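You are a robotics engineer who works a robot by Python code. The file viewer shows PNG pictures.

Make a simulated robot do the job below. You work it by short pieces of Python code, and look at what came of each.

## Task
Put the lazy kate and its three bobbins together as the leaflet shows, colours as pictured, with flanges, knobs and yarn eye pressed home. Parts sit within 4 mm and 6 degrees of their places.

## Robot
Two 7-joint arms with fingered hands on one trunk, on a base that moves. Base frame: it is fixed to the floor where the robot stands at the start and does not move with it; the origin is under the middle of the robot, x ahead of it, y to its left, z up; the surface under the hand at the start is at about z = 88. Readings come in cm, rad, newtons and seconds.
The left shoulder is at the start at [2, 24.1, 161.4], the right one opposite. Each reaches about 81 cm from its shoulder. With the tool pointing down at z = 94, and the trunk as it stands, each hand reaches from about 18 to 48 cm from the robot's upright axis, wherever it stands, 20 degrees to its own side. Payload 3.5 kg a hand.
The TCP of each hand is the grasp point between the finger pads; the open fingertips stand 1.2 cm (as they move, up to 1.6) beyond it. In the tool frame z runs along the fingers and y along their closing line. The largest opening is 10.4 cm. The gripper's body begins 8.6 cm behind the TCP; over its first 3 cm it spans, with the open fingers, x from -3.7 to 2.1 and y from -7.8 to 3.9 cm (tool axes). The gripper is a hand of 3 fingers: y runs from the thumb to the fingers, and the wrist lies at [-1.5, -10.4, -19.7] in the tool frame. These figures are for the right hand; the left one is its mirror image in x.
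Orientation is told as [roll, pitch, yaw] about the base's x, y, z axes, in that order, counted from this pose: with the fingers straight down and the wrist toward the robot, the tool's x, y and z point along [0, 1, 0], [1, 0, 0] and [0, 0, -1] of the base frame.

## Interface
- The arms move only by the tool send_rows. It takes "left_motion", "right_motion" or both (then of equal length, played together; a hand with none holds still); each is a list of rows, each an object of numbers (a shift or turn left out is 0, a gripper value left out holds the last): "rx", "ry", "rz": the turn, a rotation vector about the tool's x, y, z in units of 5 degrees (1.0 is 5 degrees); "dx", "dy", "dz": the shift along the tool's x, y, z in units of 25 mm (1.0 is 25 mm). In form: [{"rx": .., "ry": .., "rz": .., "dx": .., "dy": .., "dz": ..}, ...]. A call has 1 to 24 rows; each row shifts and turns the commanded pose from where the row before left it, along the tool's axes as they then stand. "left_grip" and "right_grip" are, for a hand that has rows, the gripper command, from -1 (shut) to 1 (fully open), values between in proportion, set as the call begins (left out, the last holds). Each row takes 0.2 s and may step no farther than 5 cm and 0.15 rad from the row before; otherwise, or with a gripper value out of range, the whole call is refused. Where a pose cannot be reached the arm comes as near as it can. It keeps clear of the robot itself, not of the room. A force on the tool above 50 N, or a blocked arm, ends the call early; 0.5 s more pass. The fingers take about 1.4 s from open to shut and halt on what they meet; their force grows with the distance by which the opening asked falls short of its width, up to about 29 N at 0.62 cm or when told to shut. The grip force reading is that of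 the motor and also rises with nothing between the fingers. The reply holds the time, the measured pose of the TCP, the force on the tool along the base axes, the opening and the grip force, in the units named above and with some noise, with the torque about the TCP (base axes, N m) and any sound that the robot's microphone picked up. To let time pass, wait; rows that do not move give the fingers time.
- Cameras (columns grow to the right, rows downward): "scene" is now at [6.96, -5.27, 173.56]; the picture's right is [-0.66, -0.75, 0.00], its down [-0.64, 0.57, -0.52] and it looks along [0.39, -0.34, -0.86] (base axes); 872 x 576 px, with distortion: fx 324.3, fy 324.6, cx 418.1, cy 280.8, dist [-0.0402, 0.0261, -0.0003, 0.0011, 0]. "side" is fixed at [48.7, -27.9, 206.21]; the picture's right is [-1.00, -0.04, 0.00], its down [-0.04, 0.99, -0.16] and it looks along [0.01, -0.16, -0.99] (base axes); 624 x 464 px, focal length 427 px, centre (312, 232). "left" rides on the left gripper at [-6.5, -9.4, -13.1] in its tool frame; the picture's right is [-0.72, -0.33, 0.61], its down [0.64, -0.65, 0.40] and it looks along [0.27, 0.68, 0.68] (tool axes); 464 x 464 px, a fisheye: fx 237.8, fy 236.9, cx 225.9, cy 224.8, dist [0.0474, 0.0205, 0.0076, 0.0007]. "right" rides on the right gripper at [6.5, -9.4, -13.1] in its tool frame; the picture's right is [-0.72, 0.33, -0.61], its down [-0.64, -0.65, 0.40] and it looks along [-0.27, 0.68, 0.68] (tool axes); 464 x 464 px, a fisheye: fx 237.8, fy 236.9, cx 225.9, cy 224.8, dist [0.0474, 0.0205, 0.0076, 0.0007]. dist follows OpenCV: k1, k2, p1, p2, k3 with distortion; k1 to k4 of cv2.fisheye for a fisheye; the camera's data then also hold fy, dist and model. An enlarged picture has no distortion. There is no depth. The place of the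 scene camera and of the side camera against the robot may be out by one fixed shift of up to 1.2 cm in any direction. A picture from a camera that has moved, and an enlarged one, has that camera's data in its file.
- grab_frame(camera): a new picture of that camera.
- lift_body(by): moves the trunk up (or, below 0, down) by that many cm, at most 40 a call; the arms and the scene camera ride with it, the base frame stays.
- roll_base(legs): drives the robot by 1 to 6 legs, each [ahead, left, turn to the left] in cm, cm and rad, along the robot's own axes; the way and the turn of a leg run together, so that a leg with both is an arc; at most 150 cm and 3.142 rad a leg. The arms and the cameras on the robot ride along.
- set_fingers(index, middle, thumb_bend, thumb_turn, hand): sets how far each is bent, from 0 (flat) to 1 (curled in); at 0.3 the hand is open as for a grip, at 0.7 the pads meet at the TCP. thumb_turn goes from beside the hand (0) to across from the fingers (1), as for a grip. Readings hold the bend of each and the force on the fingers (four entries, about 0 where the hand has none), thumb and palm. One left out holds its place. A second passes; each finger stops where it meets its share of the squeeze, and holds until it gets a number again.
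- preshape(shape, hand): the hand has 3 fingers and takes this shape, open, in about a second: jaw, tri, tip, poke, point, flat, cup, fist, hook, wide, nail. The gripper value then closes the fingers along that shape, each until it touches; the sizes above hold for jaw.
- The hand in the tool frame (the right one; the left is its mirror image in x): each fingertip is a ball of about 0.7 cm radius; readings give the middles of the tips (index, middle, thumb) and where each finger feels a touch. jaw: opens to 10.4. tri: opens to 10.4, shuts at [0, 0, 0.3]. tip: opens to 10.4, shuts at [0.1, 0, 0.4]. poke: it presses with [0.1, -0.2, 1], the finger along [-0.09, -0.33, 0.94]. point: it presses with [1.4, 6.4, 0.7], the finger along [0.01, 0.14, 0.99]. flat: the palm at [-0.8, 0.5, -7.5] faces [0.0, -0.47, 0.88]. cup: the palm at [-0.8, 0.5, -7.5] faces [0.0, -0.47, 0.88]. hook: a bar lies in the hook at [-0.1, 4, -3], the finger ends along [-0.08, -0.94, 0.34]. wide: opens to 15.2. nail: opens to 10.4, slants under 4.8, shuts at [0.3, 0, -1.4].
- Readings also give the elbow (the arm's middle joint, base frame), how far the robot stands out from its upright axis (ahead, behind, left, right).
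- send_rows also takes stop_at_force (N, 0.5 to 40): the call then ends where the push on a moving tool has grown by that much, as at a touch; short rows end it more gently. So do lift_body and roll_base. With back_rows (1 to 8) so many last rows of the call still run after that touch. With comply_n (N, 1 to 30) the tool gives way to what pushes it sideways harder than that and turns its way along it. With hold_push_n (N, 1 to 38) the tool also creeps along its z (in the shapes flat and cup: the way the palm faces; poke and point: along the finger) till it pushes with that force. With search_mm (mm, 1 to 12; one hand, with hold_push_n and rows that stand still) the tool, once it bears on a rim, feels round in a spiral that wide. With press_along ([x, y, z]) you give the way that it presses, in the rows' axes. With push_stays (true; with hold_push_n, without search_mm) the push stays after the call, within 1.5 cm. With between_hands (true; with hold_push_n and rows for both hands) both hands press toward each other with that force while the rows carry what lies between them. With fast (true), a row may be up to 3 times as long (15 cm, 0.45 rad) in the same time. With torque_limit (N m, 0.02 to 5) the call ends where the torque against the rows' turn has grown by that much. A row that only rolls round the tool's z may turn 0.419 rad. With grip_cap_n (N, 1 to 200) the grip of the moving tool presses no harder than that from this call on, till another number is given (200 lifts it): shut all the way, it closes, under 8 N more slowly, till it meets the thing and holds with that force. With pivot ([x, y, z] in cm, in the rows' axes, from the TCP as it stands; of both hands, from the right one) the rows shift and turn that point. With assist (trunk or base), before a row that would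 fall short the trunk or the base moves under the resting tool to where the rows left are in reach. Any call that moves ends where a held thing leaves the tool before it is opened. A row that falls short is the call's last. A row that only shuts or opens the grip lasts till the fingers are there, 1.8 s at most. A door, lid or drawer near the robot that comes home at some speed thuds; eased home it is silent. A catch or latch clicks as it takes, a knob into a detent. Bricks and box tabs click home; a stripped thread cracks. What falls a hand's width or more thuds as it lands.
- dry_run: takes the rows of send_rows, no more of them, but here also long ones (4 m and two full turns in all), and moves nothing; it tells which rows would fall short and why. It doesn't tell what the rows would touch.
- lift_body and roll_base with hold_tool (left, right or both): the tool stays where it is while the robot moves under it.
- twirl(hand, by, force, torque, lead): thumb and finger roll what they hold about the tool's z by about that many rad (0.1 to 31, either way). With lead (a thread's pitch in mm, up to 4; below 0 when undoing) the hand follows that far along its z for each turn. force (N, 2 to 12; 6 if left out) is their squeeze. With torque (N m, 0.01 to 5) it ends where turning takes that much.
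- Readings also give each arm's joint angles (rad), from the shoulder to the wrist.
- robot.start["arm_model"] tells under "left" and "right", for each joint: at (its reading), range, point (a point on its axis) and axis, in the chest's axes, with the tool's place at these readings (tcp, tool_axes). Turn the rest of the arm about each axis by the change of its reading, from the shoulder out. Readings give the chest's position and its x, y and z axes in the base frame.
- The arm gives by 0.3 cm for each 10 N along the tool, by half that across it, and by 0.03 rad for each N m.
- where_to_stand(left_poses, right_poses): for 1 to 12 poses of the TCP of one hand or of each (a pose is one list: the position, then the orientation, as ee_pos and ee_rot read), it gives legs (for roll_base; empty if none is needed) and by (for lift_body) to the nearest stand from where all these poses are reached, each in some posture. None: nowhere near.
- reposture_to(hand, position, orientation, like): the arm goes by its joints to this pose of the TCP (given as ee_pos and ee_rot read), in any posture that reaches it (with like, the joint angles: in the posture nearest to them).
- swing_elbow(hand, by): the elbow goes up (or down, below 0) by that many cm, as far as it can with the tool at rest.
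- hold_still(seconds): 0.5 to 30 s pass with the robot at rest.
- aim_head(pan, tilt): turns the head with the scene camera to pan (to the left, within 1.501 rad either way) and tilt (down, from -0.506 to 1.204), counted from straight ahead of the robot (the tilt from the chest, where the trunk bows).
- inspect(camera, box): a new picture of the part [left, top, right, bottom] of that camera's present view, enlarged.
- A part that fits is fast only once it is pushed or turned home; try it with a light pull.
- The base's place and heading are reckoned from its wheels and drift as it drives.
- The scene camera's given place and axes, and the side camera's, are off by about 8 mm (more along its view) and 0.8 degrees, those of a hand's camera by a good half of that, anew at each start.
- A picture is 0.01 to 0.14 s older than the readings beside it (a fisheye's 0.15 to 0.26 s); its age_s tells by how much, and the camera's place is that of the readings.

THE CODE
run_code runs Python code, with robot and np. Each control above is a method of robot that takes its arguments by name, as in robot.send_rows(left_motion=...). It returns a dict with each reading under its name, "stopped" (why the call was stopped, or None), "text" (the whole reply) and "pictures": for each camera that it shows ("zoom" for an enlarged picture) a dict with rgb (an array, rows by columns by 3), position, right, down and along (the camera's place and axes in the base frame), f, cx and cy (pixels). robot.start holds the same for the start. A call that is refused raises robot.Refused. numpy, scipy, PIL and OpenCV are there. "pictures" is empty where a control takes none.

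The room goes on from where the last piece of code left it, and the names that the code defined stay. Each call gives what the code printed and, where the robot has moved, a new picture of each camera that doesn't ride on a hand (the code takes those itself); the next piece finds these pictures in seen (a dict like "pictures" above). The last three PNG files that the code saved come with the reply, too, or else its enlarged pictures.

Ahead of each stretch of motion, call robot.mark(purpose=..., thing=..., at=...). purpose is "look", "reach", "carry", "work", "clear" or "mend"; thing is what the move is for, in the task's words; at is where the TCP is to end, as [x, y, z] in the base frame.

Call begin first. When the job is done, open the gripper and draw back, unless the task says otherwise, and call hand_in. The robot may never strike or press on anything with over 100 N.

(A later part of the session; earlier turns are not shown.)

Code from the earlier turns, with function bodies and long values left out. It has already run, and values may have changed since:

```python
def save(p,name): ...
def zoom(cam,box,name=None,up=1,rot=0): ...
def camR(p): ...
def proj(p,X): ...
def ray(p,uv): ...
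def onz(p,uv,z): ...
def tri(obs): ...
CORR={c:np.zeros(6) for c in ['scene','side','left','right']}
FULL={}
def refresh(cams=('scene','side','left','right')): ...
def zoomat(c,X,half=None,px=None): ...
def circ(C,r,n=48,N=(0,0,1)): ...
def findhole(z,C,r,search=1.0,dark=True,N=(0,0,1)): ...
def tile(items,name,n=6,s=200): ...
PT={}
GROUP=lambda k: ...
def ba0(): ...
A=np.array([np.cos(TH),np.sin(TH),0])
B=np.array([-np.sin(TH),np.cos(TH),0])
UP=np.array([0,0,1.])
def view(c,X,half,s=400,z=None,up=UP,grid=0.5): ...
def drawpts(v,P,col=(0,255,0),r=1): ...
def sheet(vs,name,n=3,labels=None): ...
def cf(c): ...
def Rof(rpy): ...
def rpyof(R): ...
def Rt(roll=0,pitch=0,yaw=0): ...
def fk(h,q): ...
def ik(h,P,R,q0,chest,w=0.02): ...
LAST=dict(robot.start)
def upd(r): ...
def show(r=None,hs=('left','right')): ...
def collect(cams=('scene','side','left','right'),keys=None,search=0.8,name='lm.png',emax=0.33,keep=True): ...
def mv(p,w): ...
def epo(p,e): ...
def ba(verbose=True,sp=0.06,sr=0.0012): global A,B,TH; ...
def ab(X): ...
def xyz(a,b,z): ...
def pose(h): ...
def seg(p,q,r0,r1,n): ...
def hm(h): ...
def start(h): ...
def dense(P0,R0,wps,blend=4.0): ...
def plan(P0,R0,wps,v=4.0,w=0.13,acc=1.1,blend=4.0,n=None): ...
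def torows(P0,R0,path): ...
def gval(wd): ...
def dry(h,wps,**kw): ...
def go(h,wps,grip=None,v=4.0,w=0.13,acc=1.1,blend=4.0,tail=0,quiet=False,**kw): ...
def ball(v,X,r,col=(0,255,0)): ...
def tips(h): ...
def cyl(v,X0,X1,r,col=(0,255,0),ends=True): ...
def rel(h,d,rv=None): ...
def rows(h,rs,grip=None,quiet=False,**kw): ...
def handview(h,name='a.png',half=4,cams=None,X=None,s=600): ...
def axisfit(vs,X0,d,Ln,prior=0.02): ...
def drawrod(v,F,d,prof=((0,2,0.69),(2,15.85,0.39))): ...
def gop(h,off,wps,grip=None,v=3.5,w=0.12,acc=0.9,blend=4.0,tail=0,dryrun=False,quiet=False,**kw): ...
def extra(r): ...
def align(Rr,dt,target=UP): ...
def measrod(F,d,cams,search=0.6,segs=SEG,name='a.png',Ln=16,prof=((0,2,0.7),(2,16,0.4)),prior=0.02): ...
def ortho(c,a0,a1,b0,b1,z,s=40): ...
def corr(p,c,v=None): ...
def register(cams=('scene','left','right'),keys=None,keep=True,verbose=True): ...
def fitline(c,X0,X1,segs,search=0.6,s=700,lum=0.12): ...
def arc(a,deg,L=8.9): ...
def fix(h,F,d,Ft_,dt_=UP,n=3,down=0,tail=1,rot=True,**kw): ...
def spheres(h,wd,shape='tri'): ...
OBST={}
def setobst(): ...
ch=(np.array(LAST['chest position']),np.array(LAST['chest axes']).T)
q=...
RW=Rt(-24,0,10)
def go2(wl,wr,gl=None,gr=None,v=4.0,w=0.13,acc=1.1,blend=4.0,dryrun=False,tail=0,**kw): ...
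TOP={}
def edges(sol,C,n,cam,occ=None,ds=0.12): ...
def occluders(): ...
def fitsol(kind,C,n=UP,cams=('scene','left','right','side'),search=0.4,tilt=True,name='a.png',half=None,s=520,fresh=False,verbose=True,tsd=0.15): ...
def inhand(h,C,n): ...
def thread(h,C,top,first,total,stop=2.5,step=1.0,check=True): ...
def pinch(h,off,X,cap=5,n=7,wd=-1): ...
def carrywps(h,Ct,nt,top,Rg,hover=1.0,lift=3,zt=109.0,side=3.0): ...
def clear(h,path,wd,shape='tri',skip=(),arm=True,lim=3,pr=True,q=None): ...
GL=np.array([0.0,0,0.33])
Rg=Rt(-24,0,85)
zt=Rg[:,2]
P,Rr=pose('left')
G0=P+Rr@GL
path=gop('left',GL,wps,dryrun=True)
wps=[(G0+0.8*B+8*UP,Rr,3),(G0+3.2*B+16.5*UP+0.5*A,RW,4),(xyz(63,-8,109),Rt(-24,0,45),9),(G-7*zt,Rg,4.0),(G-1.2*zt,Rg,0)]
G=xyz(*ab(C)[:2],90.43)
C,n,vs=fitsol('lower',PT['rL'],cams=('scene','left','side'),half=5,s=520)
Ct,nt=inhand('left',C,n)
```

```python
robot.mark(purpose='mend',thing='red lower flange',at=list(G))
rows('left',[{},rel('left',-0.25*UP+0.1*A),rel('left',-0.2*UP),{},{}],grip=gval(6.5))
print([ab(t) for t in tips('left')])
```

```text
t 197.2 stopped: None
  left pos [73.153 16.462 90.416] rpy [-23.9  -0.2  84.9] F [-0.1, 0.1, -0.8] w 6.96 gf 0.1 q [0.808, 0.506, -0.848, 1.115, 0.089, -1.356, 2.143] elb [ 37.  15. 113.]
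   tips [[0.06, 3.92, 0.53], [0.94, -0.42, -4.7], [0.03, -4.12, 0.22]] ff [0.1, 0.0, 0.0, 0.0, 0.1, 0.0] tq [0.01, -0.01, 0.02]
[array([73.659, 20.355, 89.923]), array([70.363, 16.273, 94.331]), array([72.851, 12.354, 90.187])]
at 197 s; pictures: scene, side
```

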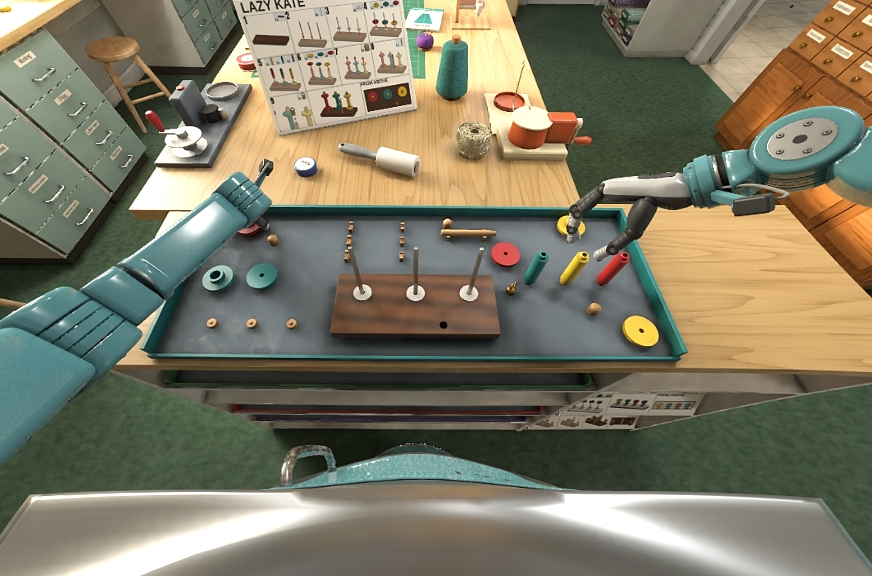

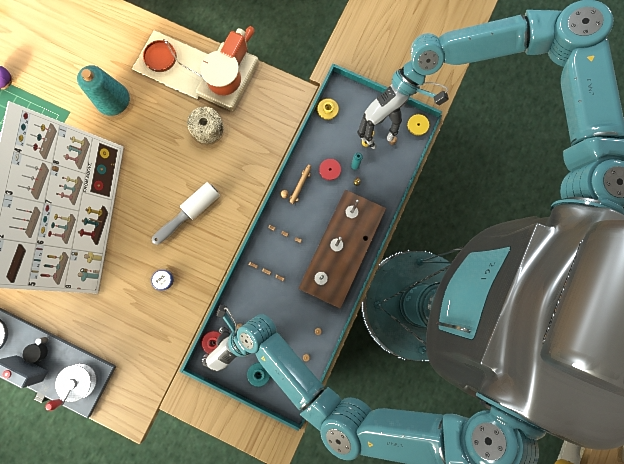

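```python
r=upd(robot.hold_still(seconds=0.5)); show(hs=('left',)); print([ab(t) for t in tips('left')])
register(('scene','left'))
C,n,vs=fitsol('lower',PT['rL'],cams=('scene','left','side'),half=5.5,s=520,tilt=False)
print(r['text'])
```

```text
t 197.7 stopped: None
  left pos [73.148 16.449 90.406] rpy [-23.9  -0.2  84.9] F [0.9, 0.6, 0.0] w 6.96 gf 0.1 q [0.808, 0.506, -0.848, 1.115, 0.089, -1.356, 2.143] elb [ 37.  15. 113.]
[array([73.654, 20.342, 89.913]), array([70.357, 16.259, 94.321]), array([72.845, 12.341, 90.177])]
reg ['scene:7 e0.006 s0.02', 'left:1 e0.001 s0.07']
lower C [73.458 16.336 91.783] tilt deg [0. 0.] score 0.211 [('left', 334), ('side', 281)]
t: 197.7
left_ee_pos: [73.8, -13.89, 89.86]
left_ee_rot: [-0.417, -0.004, 1.08]
left_wrist_force: [0.9, 0.6, 0.0]
left_mean force: [0.21, 0.14, -0.13]
left_ft_torque: [0.01, -0.02, -0.02]
left_gripper_width: 6.96
left_gripper_force: 0.1
left_shape: tip
left_bend: [0.44, 0.93, 0.43, 1.0]
left_finger forces: [0.0, 0.1, 0.0, 0.1, 0.0, 0.1]
left_fingertips: [[0.06, 3.92, 0.53], [0.94, -0.42, -4.7], [0.03, -4.12, 0.22]]
left_joint angles: [0.808, 0.506, -0.848, 1.115, 0.089, -1.356, 2.143]
left_elbow: [39.69, -0.59, 112.43]
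right_ee_pos: [32.79, -66.22, 105.56]
right_ee_rot: [0.436, 0.0, 0.333]
right_wrist_force: [-0.1, 0.0, -0.1]
right_mean force: [-0.58, 0.5, -0.33]
right_ft_torque: [-0.02, -0.02, -0.05]
right_gripper_width: 2.92
right_gripper_force: 0.1
right_shape: tri
right_bend: [0.58, 0.59, 0.59, 1.0]
right_finger forces: [0.0, 0.0, 0.0, 0.0, 0.0, 0.0]
right_fingertips: [[0.93, 2.16, 0.5], [-0.78, 2.13, 0.34], [0.02, -2.26, 0.22]]
right_joint angles: [1.665, 1.196, -1.895, 1.712, 2.243, -0.798, -0.445]
right_elbow: [-0.95, -79.0, 130.85]
trunk travel left (down, up): [-40.7, 34.7]
robot x, y, heading: [3.2, -25.1, -0.405]
stands out: [62.0, 24.0, 44.3, 57.8]
chest position: [5.07, -25.91, 131.33]
chest axes: [[0.9182, -0.3919, -0.0576], [0.3925, 0.9197, 0.0], [0.053, -0.0226, 0.9983]]
head pan, tilt: [0.0, 1.0]
at 198 s; pictures: scene, side, a.png
```

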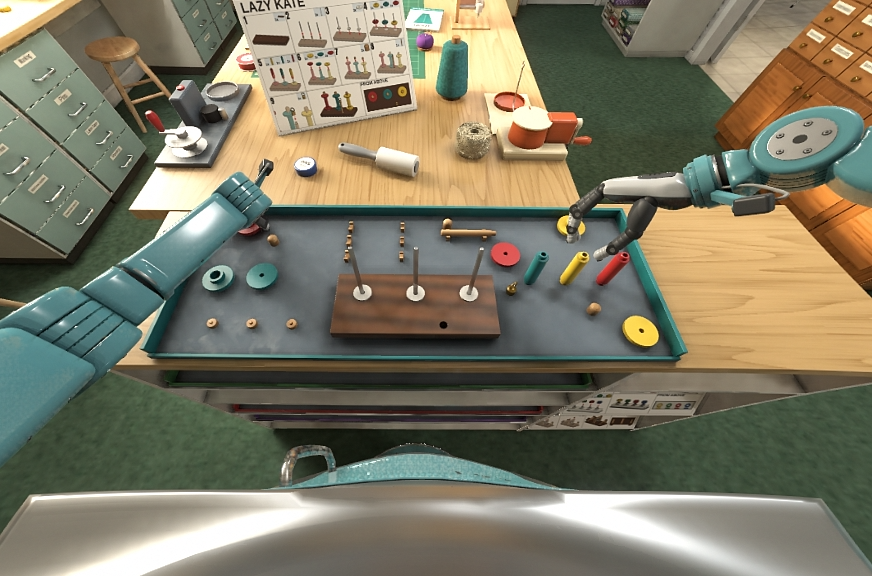

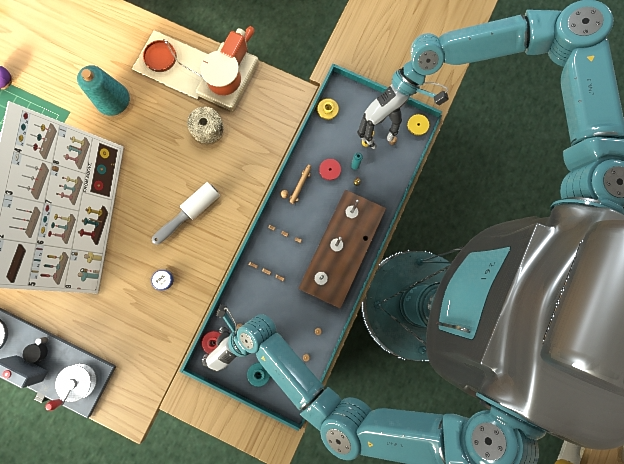

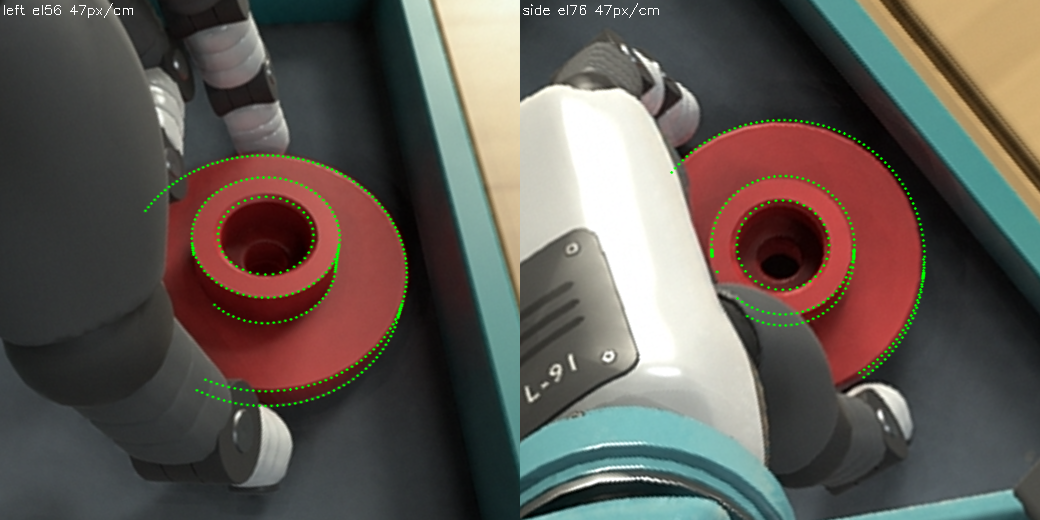

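```python
def tipz(h): t=tips(h); return ab((t[0]+t[2])/2)
rows('left',[rel('left',0.32*UP+0.1*A),{},{}],quiet=True); m=tipz('left'); print(m)
if abs(m[2]-90.43)<0.2:
    rows('left',[{}]*6,grip=-1,grip_cap_n=6); print(tipz('left'))
    register(('scene','left'))
    C,n,vs=fitsol('lower',PT['rL'],cams=('scene','left','side'),half=5,s=520)
    Ct,nt=inhand('left',C,n); print(Ct,nt)
```

```text
[73.35  16.438 90.625]
t 200.6 stopped: None
  left pos [73.252 16.537 90.976] rpy [-23.9  -0.2  84.9] F [-0.1, 0.0, -0.5] w 5.57 gf 6.0 q [0.812, 0.508, -0.846, 1.119, 0.091, -1.361, 2.14] elb [ 37.  15. 113.]
   tips [[-0.03, 3.62, 0.48], [0.92, -0.39, -5.68], [0.04, -3.46, 0.25]] ff [5.0, 0.1, 0.0, 0.1, 5.2, 0.0] tq [0.0, -0.02, -0.01]
[73.402 16.605 90.641]
reg ['scene:7 e0.007 s0.02', 'left:1 e0.001 s0.07']
lower C [73.467 16.636 91.771] tilt deg [-0.1 -0.4] score 0.242 [('scene', 36), ('left', 274), ('side', 237)]
[-0.509  0.121 -0.643] [-0.403 -0.003 -0.915]
at 201 s; pictures: scene, side, a.png
```

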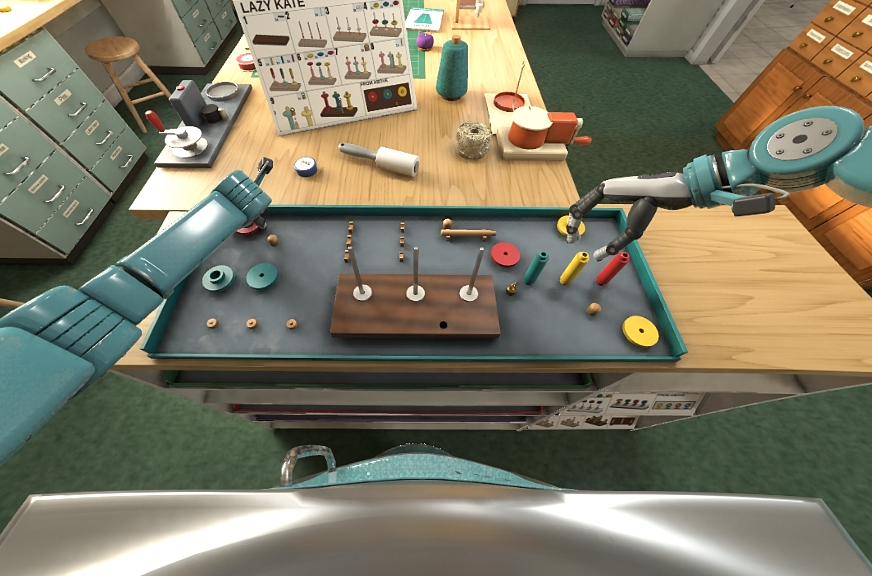

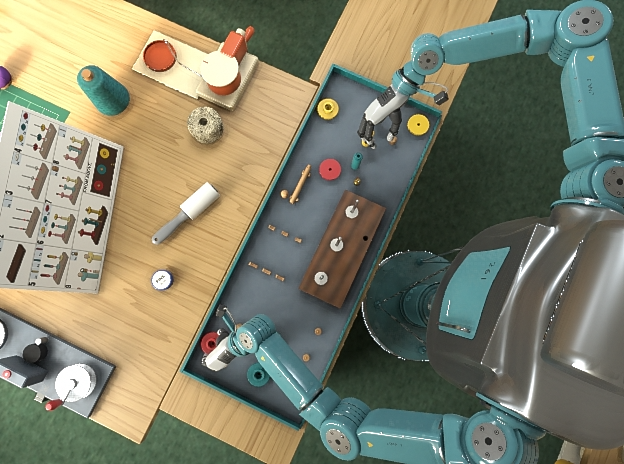

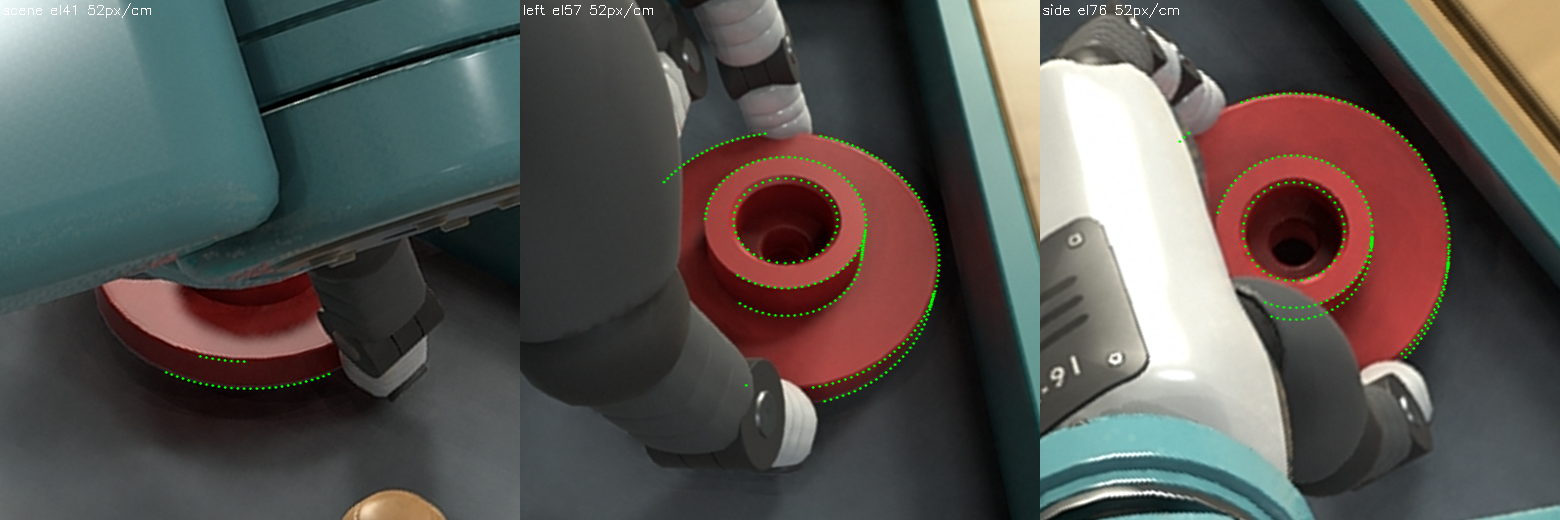

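```python
for k in ('rL','rLh'): OBST.pop(k,None)
HL=2.6
Rf=align(Rt(-24,0,25),nt); top=TOP['h1']
P,Rr=pose('left'); C0=P+Rr@Ct
wps=[(C0+4.5*UP-0.5*A,Rr,3),(top+(HL+4)*UP+3*A+6*B,Rf,6),(top+(HL+2.5)*UP,Rf,2.0),(top+(HL+0.6)*UP,Rf,0)]
path=gop('left',Ct,wps,dryrun=True); clear('left',path,5.6,'tip'); print([ab(p[0]+p[1]@Ct).round(1).tolist() for p in path])
desc=[(top+(HL-x)*UP-Rf@Ct,Rf) for x in np.linspace(0,13.6,14)]
clear('left',desc,5.6,'tip',q=np.array([0.5,0.3,-0.7,2,0.1,-1.6,1.3]))
```

```text
17 rows every row is in reach
clearance {'floor': (1.19, 0, 28), 'lwall': (1.26, 0, 16), 'k1': (2.0, 0, 30), 'back': (2.57, 0, 14), 'rod1': (2.94, 16, 14)} ik 0.0 [0.85, 0.62, -0.99, 2.38, 0.39, -1.81, 1.78]
[[73.4, 16.6, 92.3], [73.3, 16.6, 93.6], [72.8, 16.3, 95.7], [71.5, 14.6, 97.8], [69.9, 12.3, 99.6], [68.3, 10.0, 101.3], [66.7, 7.7, 103.1], [65.1, 5.4, 104.8], [63.5, 3.0, 106.6], [61.9, 0.7, 108.3], [60.2, -1.6, 110.0], [58.6, -4.0, 111.5], [56.9, -6.8, 112.1], [55.6, -9.3, 111.7], [54.8, -10.9, 110.8], [54.7, -11.1, 109.7], [54.7, -11.1, 109.3]]
clearance {'board': (1.14, 13, 28), 'rod1': (1.67, 13, 23)} ik 0.0 [0.23, 0.44, -0.73, 2.14, -0.07, -1.41, 1.43]
at 201 s; pictures: scene, side
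```

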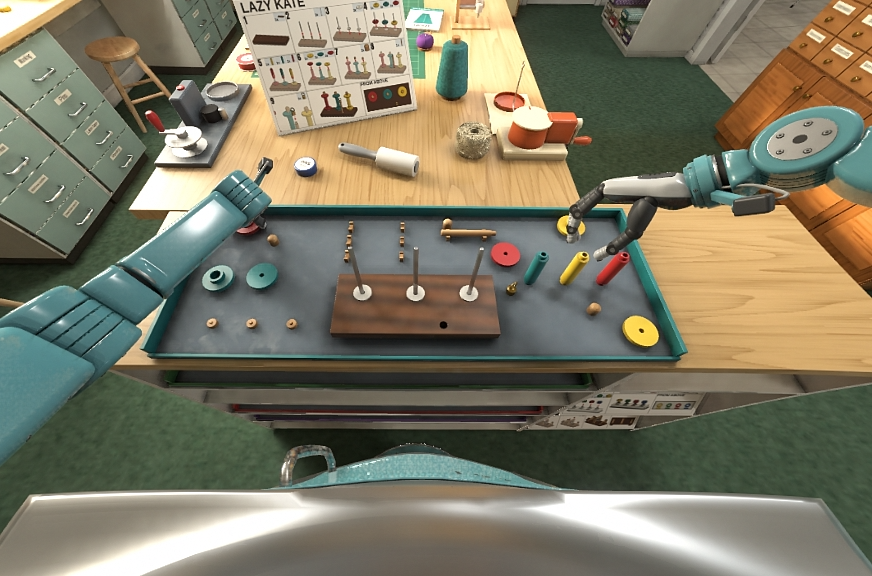

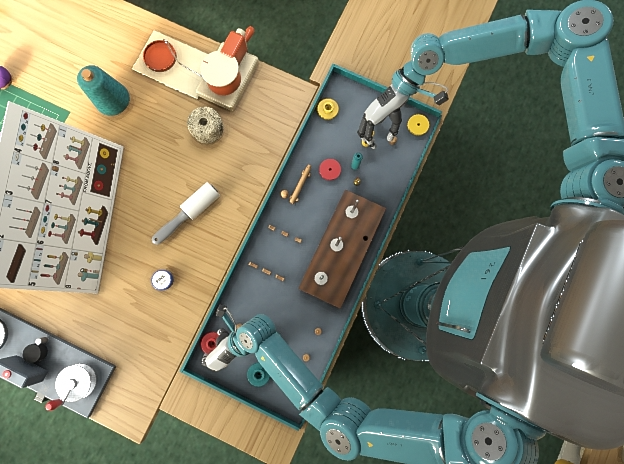

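```python
robot.mark(purpose='carry',thing='red lower flange',at=list(xyz(54.8,-11.1,94.4)))
gop('left',Ct,wps,tail=3)
register(('scene','left','right'))
P,Rr=pose('left')
C,n,vs=fitsol('lower',P+Rr@Ct,Rr@nt,cams=('scene','left','right','side'),half=4.5)
print('off bottom',ab(C-HL*n)-ab(top))
```

```text
20 rows; miss [ 0.01  -0.322 -0.04 ] [-0.05 -0.09  0.05]
t 204.7 stopped: None
  left pos [ 54.559 -11.303 108.506] rpy [-23.8   0.1  25.1] F [0.7, -0.2, 0.5] w 5.59 gf 6.4 q [0.86, 0.616, -1.005, 2.379, 0.391, -1.81, 1.791] elb [ 36.  18. 115.]
   tips [[-0.03, 3.62, 0.48], [0.9, -0.28, -5.83], [0.04, -3.46, 0.25]] ff [4.7, 0.0, 0.0, 0.0, 4.6, 0.0] touch [[-0.06, 3.13, 0.58], None, [-0.32, -2.89, 0.47]]
reg ['scene:7 e0.009 s0.04', 'left:3 e0.002 s0.12', 'right:4 e0.007 s0.11']
lower C [ 54.705 -11.512 109.463] tilt deg [ 0.2 -0.8] score 0.217 [('scene', 99), ('left', 276), ('right', 354), ('side', 304)]
off bottom [-0.054 -0.358  0.724]
at 205 s; pictures: scene, side, a.png
```

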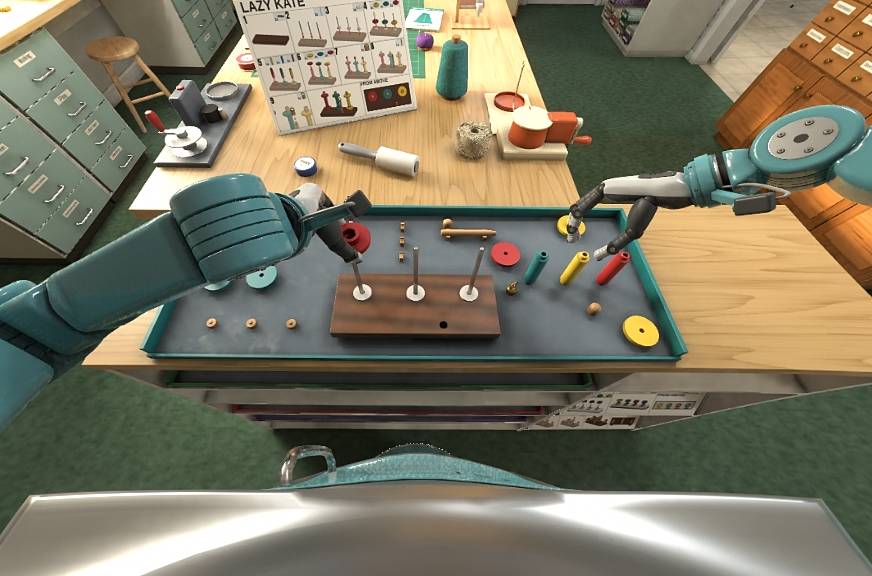

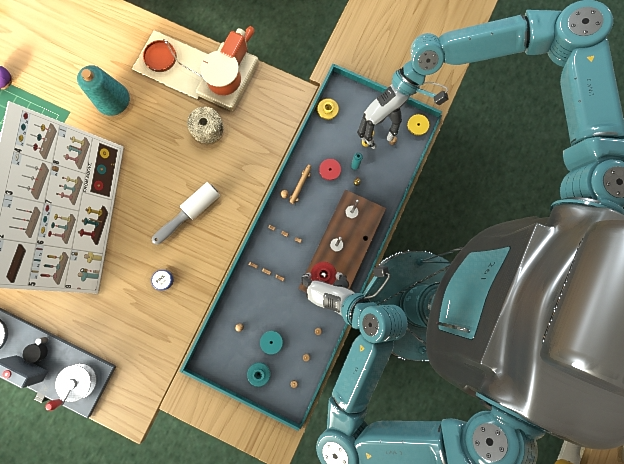

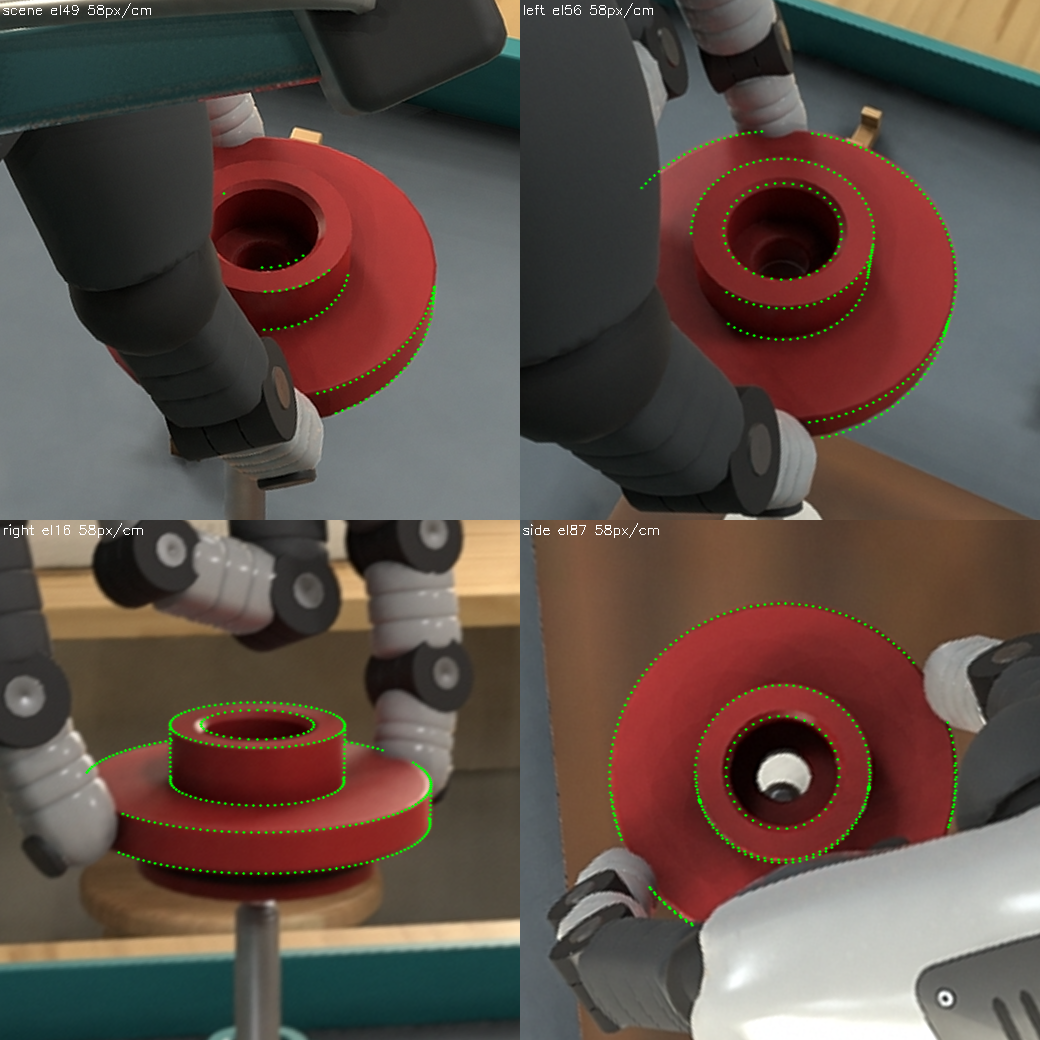

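```python
def creep(h,off,top,tol=0.09,gapmin=0.12,nmax=3,gain=0.75):
    """sink toward top while taking out the sideways error (read from the pose)"""
    for i in range(nmax):
        P,Rr=pose(h); X=P+Rr@off; e=(top-X); gap=-e[2]; e[2]=0
        print('  lateral',(e@np.c_[A,B]).round(3),'gap',round(gap,2))
        if np.linalg.norm(e)<tol: return e,gap
        dz=max(0,min(0.25,(gap-gapmin)*0.45))
        r=rows(h,[rel(h,e*gain-dz*UP),{},{}],quiet=True,stop_at_force=2.5)
        if r['stopped']: print(r['stopped']); break
    P,Rr=pose(h); X=P+Rr@off; e=(top-X); gap=-e[2]; e[2]=0; print('  lateral',(e@np.c_[A,B]).round(3),'gap',round(gap,2)); return e,gap
def sink(h,steps,stop=3,e=None,**kw):
    rs=[rel(h,-x*UP+(e*0.5 if (e is not None and i==0) else 0)) for i,x in enumerate(steps)]
    return rows(h,rs,stop_at_force=stop,**kw)
def steps(total,first=(0.25,0.25,0.3,0.4),last=(0.4,0.25),step=1.0):
    left=total-sum(first)-sum(last); k=int(np.ceil(left/step)); return list(first)+[left/k]*k+list(last)
Bt,nt=inhand('left',C-HL*n,n)
e,gap=creep('left',Bt,top)
if np.linalg.norm(e)<0.13:
    r=sink('left',steps(gap+13.6-0.15),e=e)
    P,Rr=pose('left'); print('bottom',ab(P+Rr@Bt))
refresh(('left','right','scene'))
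X=pose('left')[0]
sheet([view(c,X,5,520) for c in ('left','right')],'a.png',2)
```

```text
lateral [0.054 0.358] gap 0.72
  lateral [0.114 0.011] gap 0.3
  lateral [-0.064  0.047] gap 0.4
t 212.7 stopped: None
  left pos [ 54.629 -10.828  94.486] rpy [-23.8   0.1  25.1] F [0.7, -0.5, 0.1] w 5.57 gf 5.9 q [0.611, 0.67, -1.185, 2.138, 0.061, -1.41, 1.859] elb [ 31.  19. 111.]
   tips [[-0.03, 3.62, 0.48], [0.9, -0.28, -5.83], [0.04, -3.46, 0.25]] ff [4.8, 0.1, 0.0, 0.0, 4.6, 0.1] tq [-0.04, 0.01, -0.04]
bottom [ 54.764 -10.999  92.844]
at 213 s; pictures: scene, side, a.png
```

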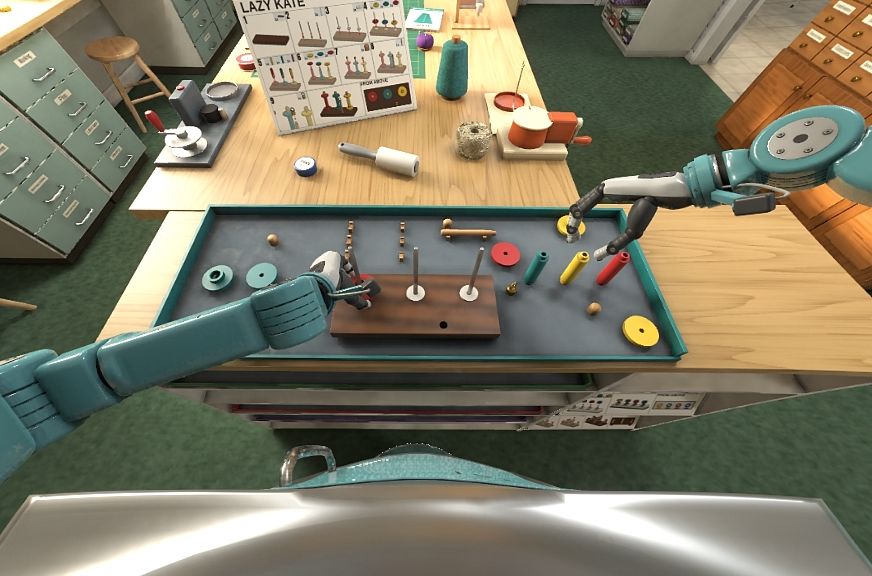

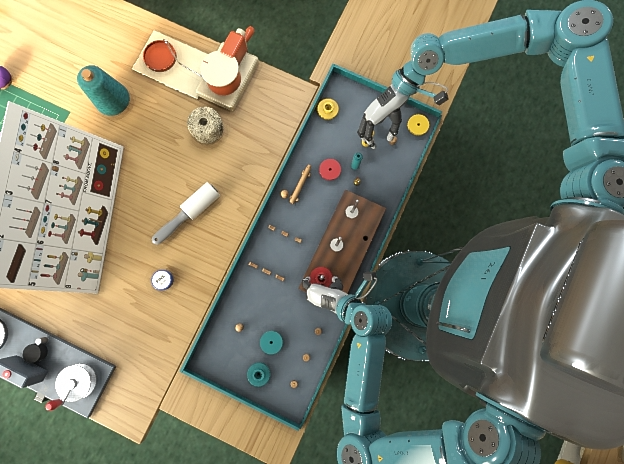

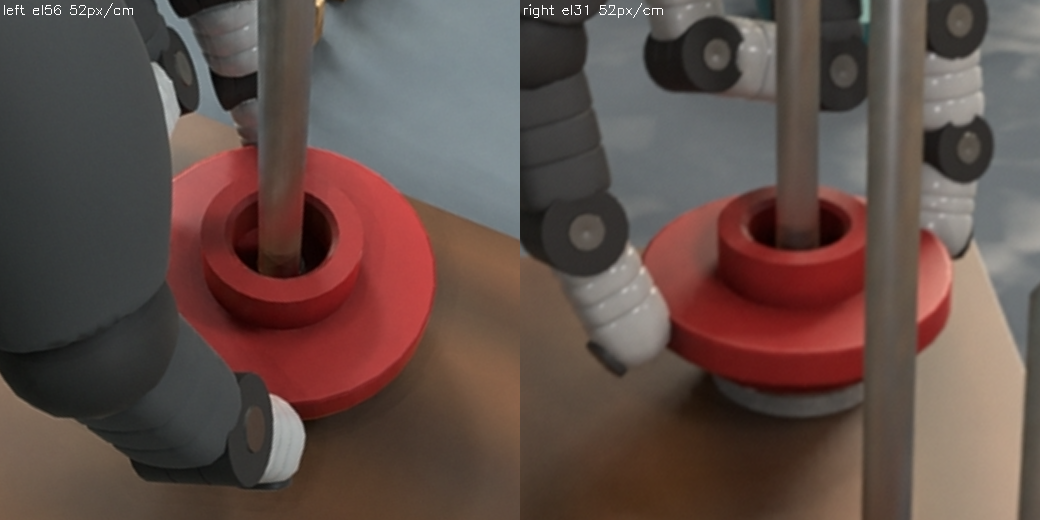

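```python
OBST['L1']=(54.77,-11.11,92,94.15,3.0); OBST['L1h']=(54.77,-11.11,92,95.15,1.5)
G=xyz(*ab(PT['tL'])[:2],90.40); Rg=Rt(-24,0,15); zt=Rg[:,2]
P,Rr=pose('left'); G0=P+Rr@GL
wps=[(G0-3.5*Rr[:,2]+0.8*B,Rr,2.5),(G0+5*UP+8*B,Rg,4),(G-6*zt,Rg,4.0),(G,Rg,0)]
path=gop('left',GL,wps,dryrun=True); res=clear('left',path,7.2,'tip',pr=True); print([ab(p[0]).round(1).tolist() for p in path])
```

```text
15 rows every row is in reach
clearance {'floor': (0.43, 14, 28), 'tL': (0.6, 13, 14), 'L1': (0.68, 0, 28), 'lwall': (1.46, 14, 24), 'board': (1.72, 0, 28), 'tLh': (1.85, 14, 24), 'L1h': (2.09, 0, 28), 'rod1': (2.11, 0, 23)} ik 0.0 [0.63, 1.29, -1.16, 1.62, 0.96, -0.3, 1.02]
[[54.5, -10.5, 94.9], [54.3, -9.8, 96.1], [54.2, -8.1, 97.7], [54.4, -5.1, 98.8], [54.8, -1.7, 99.1], [55.3, 1.7, 98.9], [55.9, 5.1, 98.4], [56.4, 8.5, 97.9], [56.9, 11.8, 97.5], [57.4, 15.2, 97.0], [58.0, 18.6, 96.4], [58.5, 20.0, 94.1], [58.8, 19.3, 92.2], [58.9, 18.8, 91.0], [58.9, 18.6, 90.7]]
at 213 s; pictures: scene, side
```

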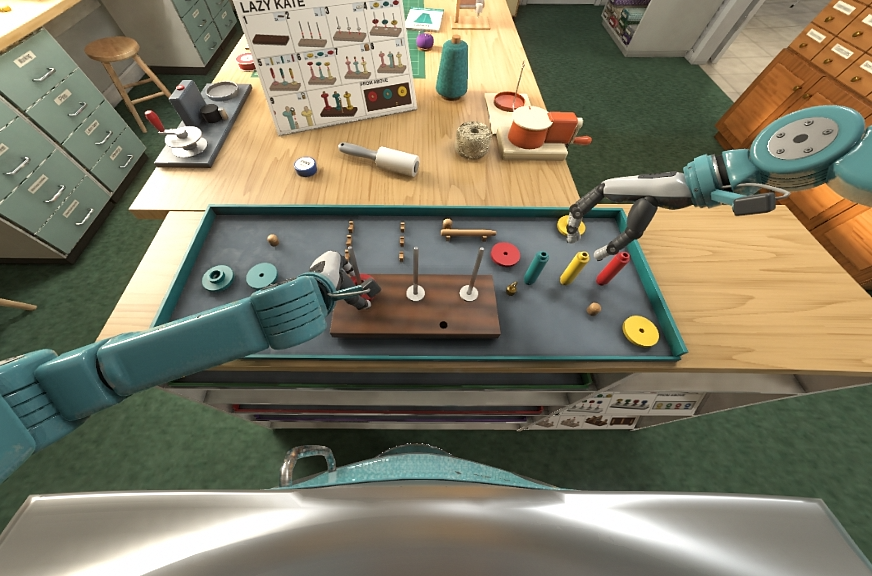

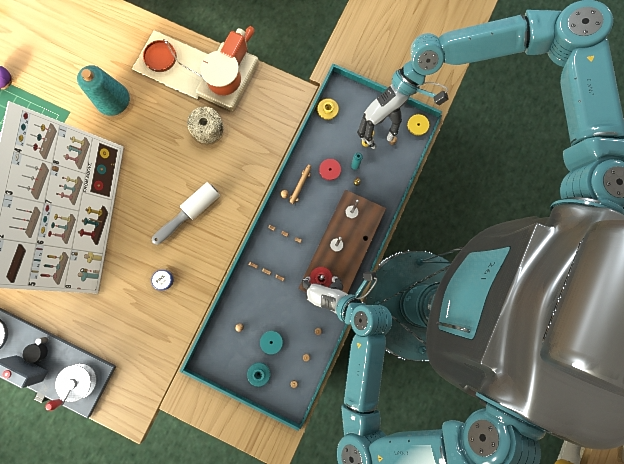

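```python
robot.mark(purpose='clear',thing='red lower flange',at=list(pose('left')[0]))
rows('left',[{},{}],grip=gval(7.2),quiet=True)
robot.mark(purpose='reach',thing='teal lower flange',at=list(G))
gop('left',GL,wps,tail=3)
m=tipz('left'); print(m,ab(G))
if abs(m[2]-ab(G)[2])<0.2 and np.linalg.norm(m[:2]-ab(G)[:2])<0.4:
    rows('left',[{}]*7,grip=-1,grip_cap_n=6); print(tipz('left'))
register(('scene','left','right'))
C,n,vs=fitsol('lower',PT['tL'],cams=('scene','left','side'),half=5,s=520)
Ct,nt=inhand('left',C,n); print(Ct,nt)
C1,n1,vs=fitsol('lower',xyz(54.77,-11.11,95.15),cams=('scene','right','side'),half=4,s=420,name='b.png')
```

```text
18 rows; miss [ 0.016 -0.125 -0.055] [-0.1   0.13  0.08]
t 217.8 stopped: None
  left pos [58.955 18.518 90.646] rpy [-24.1   0.1  15.1] F [0.3, 0.1, 0.4] w 7.48 gf 0.1 q [0.6, 1.281, -1.126, 1.616, 0.96, -0.302, 1.012] elb [ 24.  31. 123.]
   tips [[0.0, 4.29, 0.39], [0.92, -0.38, -4.68], [0.01, -4.4, 0.26]] ff [0.0, 0.0, 0.0, 0.0, 0.0, 0.0] touch None
[58.935 18.38  90.348] [58.974 18.513 90.4  ]
t 222.3 stopped: None
  left pos [58.948 18.536 90.656] rpy [-23.9   0.1  15.1] F [-0.4, 0.1, -0.9] w 0.01 gf 6.1 q [0.6, 1.281, -1.126, 1.616, 0.96, -0.302, 1.012] elb [ 24.  31. 123.]
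   tips [[-0.17, 0.22, 0.48], [0.78, -0.3, -5.79], [0.0, -0.77, 0.28]] ff [0.0, 0.1, 0.0, 0.0, 0.1, 0.0] tq [-0.02, 0.0, 0.04]
[58.742 18.241 90.344]
reg ['scene:7 e0.006 s0.02', 'left:1 e0.002 s0.10', 'right:4 e0.007 s0.11']
lower C [59.466 18.91  91.989] tilt deg [-3.4 -3.4] score 0.072 [('scene', 309), ('left', 216), ('side', 303)]
[-0.333  0.595 -1.311] [-0.441 -0.075 -0.894]
lower C [ 54.784 -11.189  95.058] tilt deg [-0.2 -0.1] score 0.217 [('scene', 433), ('right', 420), ('side', 439)]
at 222 s; pictures: scene, side, a.png, b.png
```

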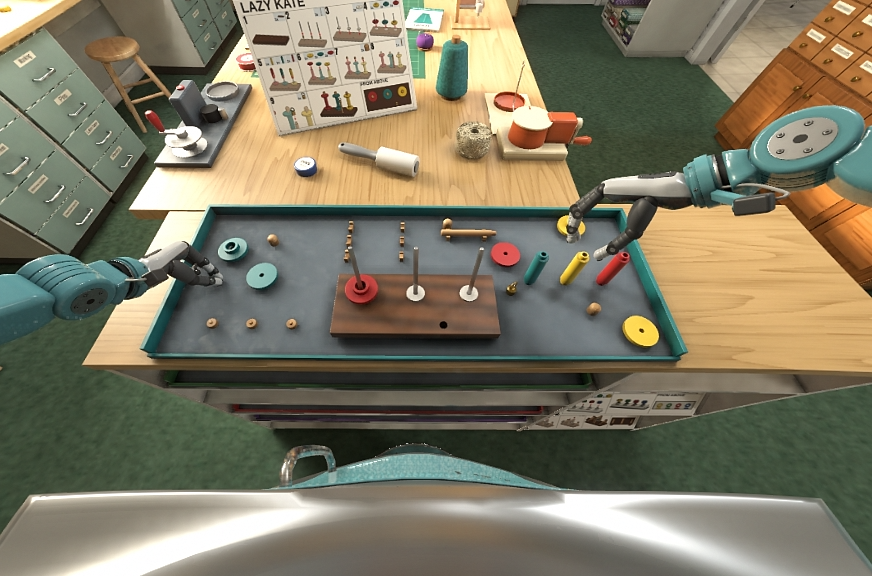

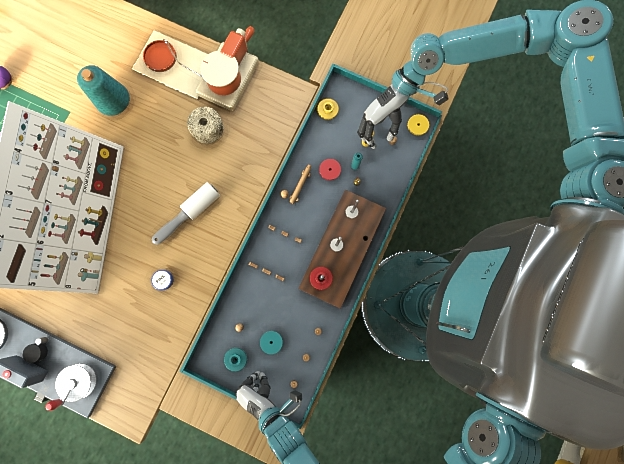

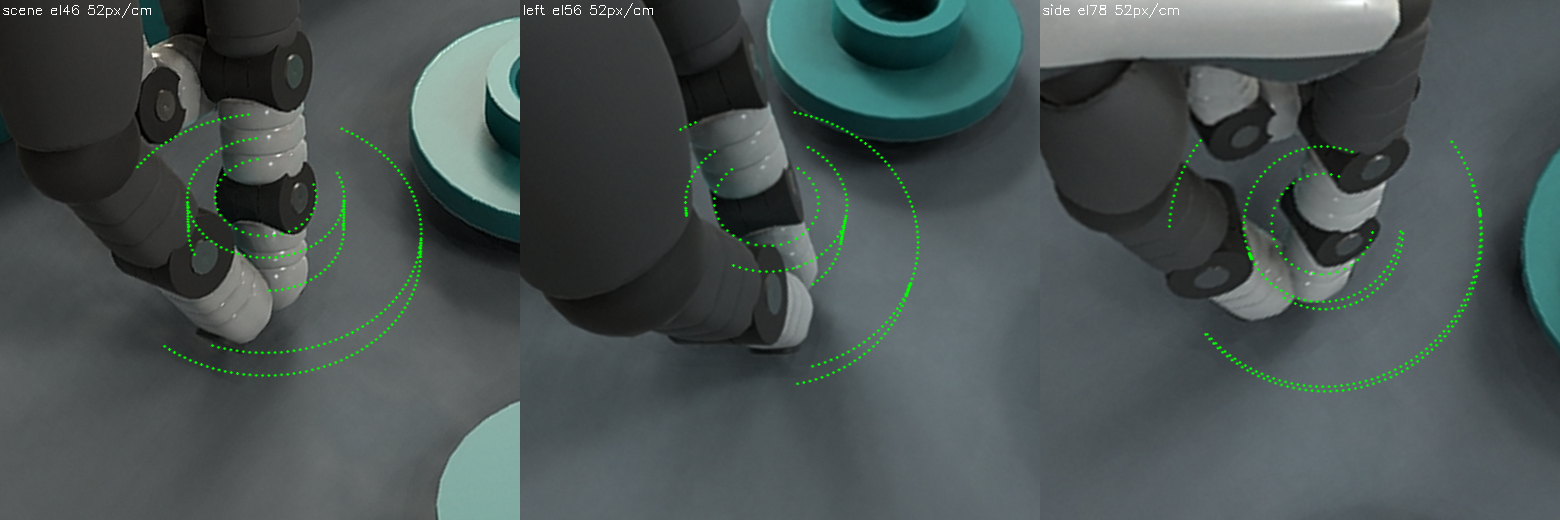

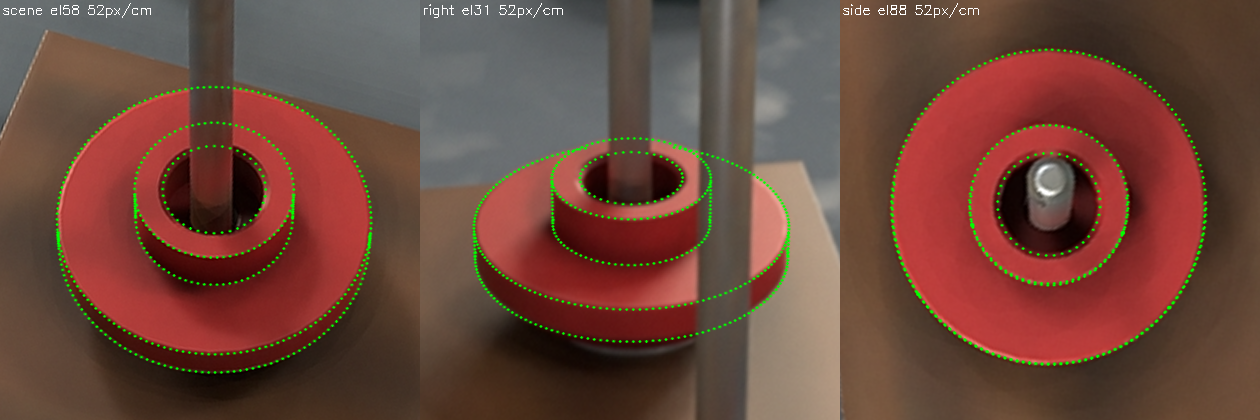

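```python
old={k:PT[k].copy() for k in ('tL','tU','k1')}
register(('scene','left','right'))
X=onz(corr(FULL['scene'],'scene',CORR['scene']) if False else cf('scene'),(232,245),xyz(0,0,91.75)[2]); print(ab(X))
C,n,vs=fitsol('lower',X,cams=('scene','left','side'),half=5,s=520,search=0.9); PT['tL']=C
C2,n2,vs=fitsol('upper',PT['tU'],cams=('scene','left','side'),half=4.5,s=400,name='b.png'); print(ab(C2)-ab(PT['tU']))
C3,n3,vs=fitsol('knob',PT['k1'],cams=('scene','side','right'),tilt=False,name=None,s=380); print(ab(C3)-ab(PT['k1']))
q=np.array([0.611,0.67,-1.185,2.138,0.061,-1.41,1.859]); ch=(np.array(LAST['chest position']),np.array(LAST['chest axes']).T)
for P_,R_ in path:
    q,e,pts=ik('left',P_,R_,q,ch); print(np.round(q,2))
```

```text
reg ['scene:7 e0.006 s0.02', 'left:1 e0.002 s0.10', 'right:4 e0.007 s0.11']
Traceback (most recent call last):
  File "code116", line 4, in <module>
    X=onz(corr(FULL['scene'],'scene',CORR['scene']) if False else cf('scene'),(232,245),xyz(0,0,91.75)[2]); print(ab(X))
                                                                                                                  ~~^^^
  File "code16", line 4, in ab
    d=np.array(X,float)-PT['h2']; return np.array([d@A,d@B,d[2]])+H20
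                                                           ~^^^
IndexError: index 2 is out of bounds for axis 0 with size 1
at 222 s; pictures: 1640_zoom.png, 1641_zoom.png, 1642_zoom.png
```

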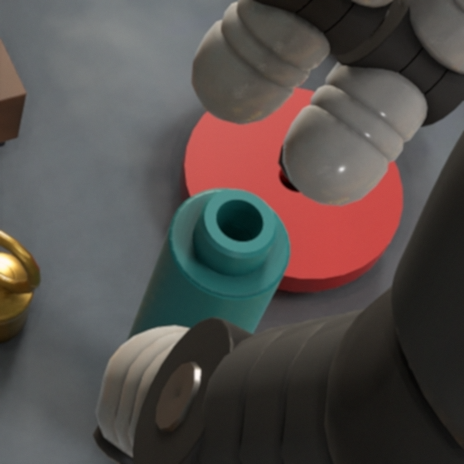

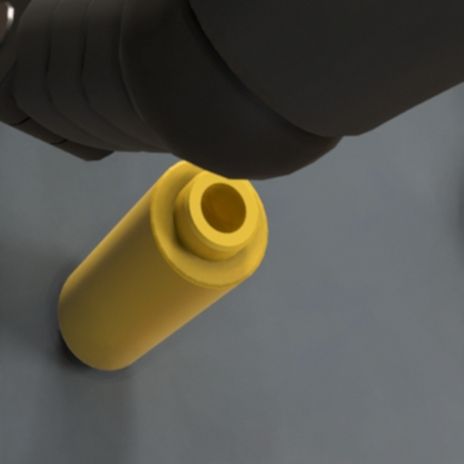

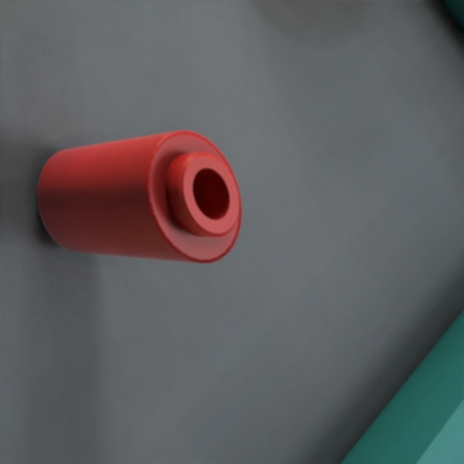

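```python
X=onz(cf('scene'),(232,245),xyz(0,0,91.75)[2])[0]; print(ab(X))
C,n,vs=fitsol('lower',X,cams=('scene','left','side'),half=5,s=520,search=0.9); PT['tL']=C
C2,n2,vs=fitsol('upper',PT['tU'],cams=('scene','left','side'),half=4.5,s=400,name='b.png'); print(ab(C2)-ab(PT['tU']))
C3,n3,vs=fitsol('knob',PT['k1'],cams=('scene','side','right'),tilt=False,name=None,s=380); print(ab(C3)-ab(PT['k1']))
q=np.array([0.611,0.67,-1.185,2.138,0.061,-1.41,1.859]); ch=(np.array(LAST['chest position']),np.array(LAST['chest axes']).T)
for P_,R_ in path:
    q,e,pts=ik('left',P_,R_,q,ch); print(np.round(q,2))
```

```text
[66.382 17.39  91.75 ]
lower C [66.233 17.733 91.744] tilt deg [0.2 0.5] score 0.224 [('scene', 435), ('left', 416), ('side', 434)]
upper C [59.582  9.753 90.779] tilt deg [-0.2  0. ] score 0.269 [('scene', 292), ('left', 282), ('side', 292)]
[-0.002  0.001  0.   ]
knob C [68.981  9.891 91.518] tilt deg [0. 0.] score 0.154 [('scene', 169), ('side', 179), ('right', 165)]
[ 0.    -0.003  0.001]
[ 0.62  0.68 -1.18  2.15  0.07 -1.42  1.85]
[ 0.62  0.71 -1.16  2.2   0.1  -1.43  1.85]
[ 0.64  0.79 -1.13  2.25  0.17 -1.41  1.82]
[ 0.66  0.94 -1.1   2.28  0.28 -1.26  1.75]
[ 0.66  1.08 -1.07  2.26  0.38 -1.08  1.67]
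[ 0.65  1.18 -1.06  2.22  0.44 -0.94  1.62]
[ 0.65  1.26 -1.06  2.16  0.5  -0.81  1.58]
[ 0.64  1.33 -1.07  2.09  0.57 -0.68  1.51]
[ 0.65  1.38 -1.09  2.    0.66 -0.57  1.42]
[ 0.67  1.41 -1.12  1.9   0.8  -0.46  1.27]
[ 0.69  1.42 -1.15  1.79  1.01 -0.38  1.05]
[ 0.7   1.38 -1.19  1.68  1.11 -0.32  0.92]
[ 0.66  1.33 -1.18  1.64  1.02 -0.3   0.98]
[ 0.64  1.29 -1.17  1.62  0.97 -0.3   1.01]
[ 0.63  1.29 -1.16  1.62  0.96 -0.29  1.02]
at 222 s; pictures: a.png, b.png
```

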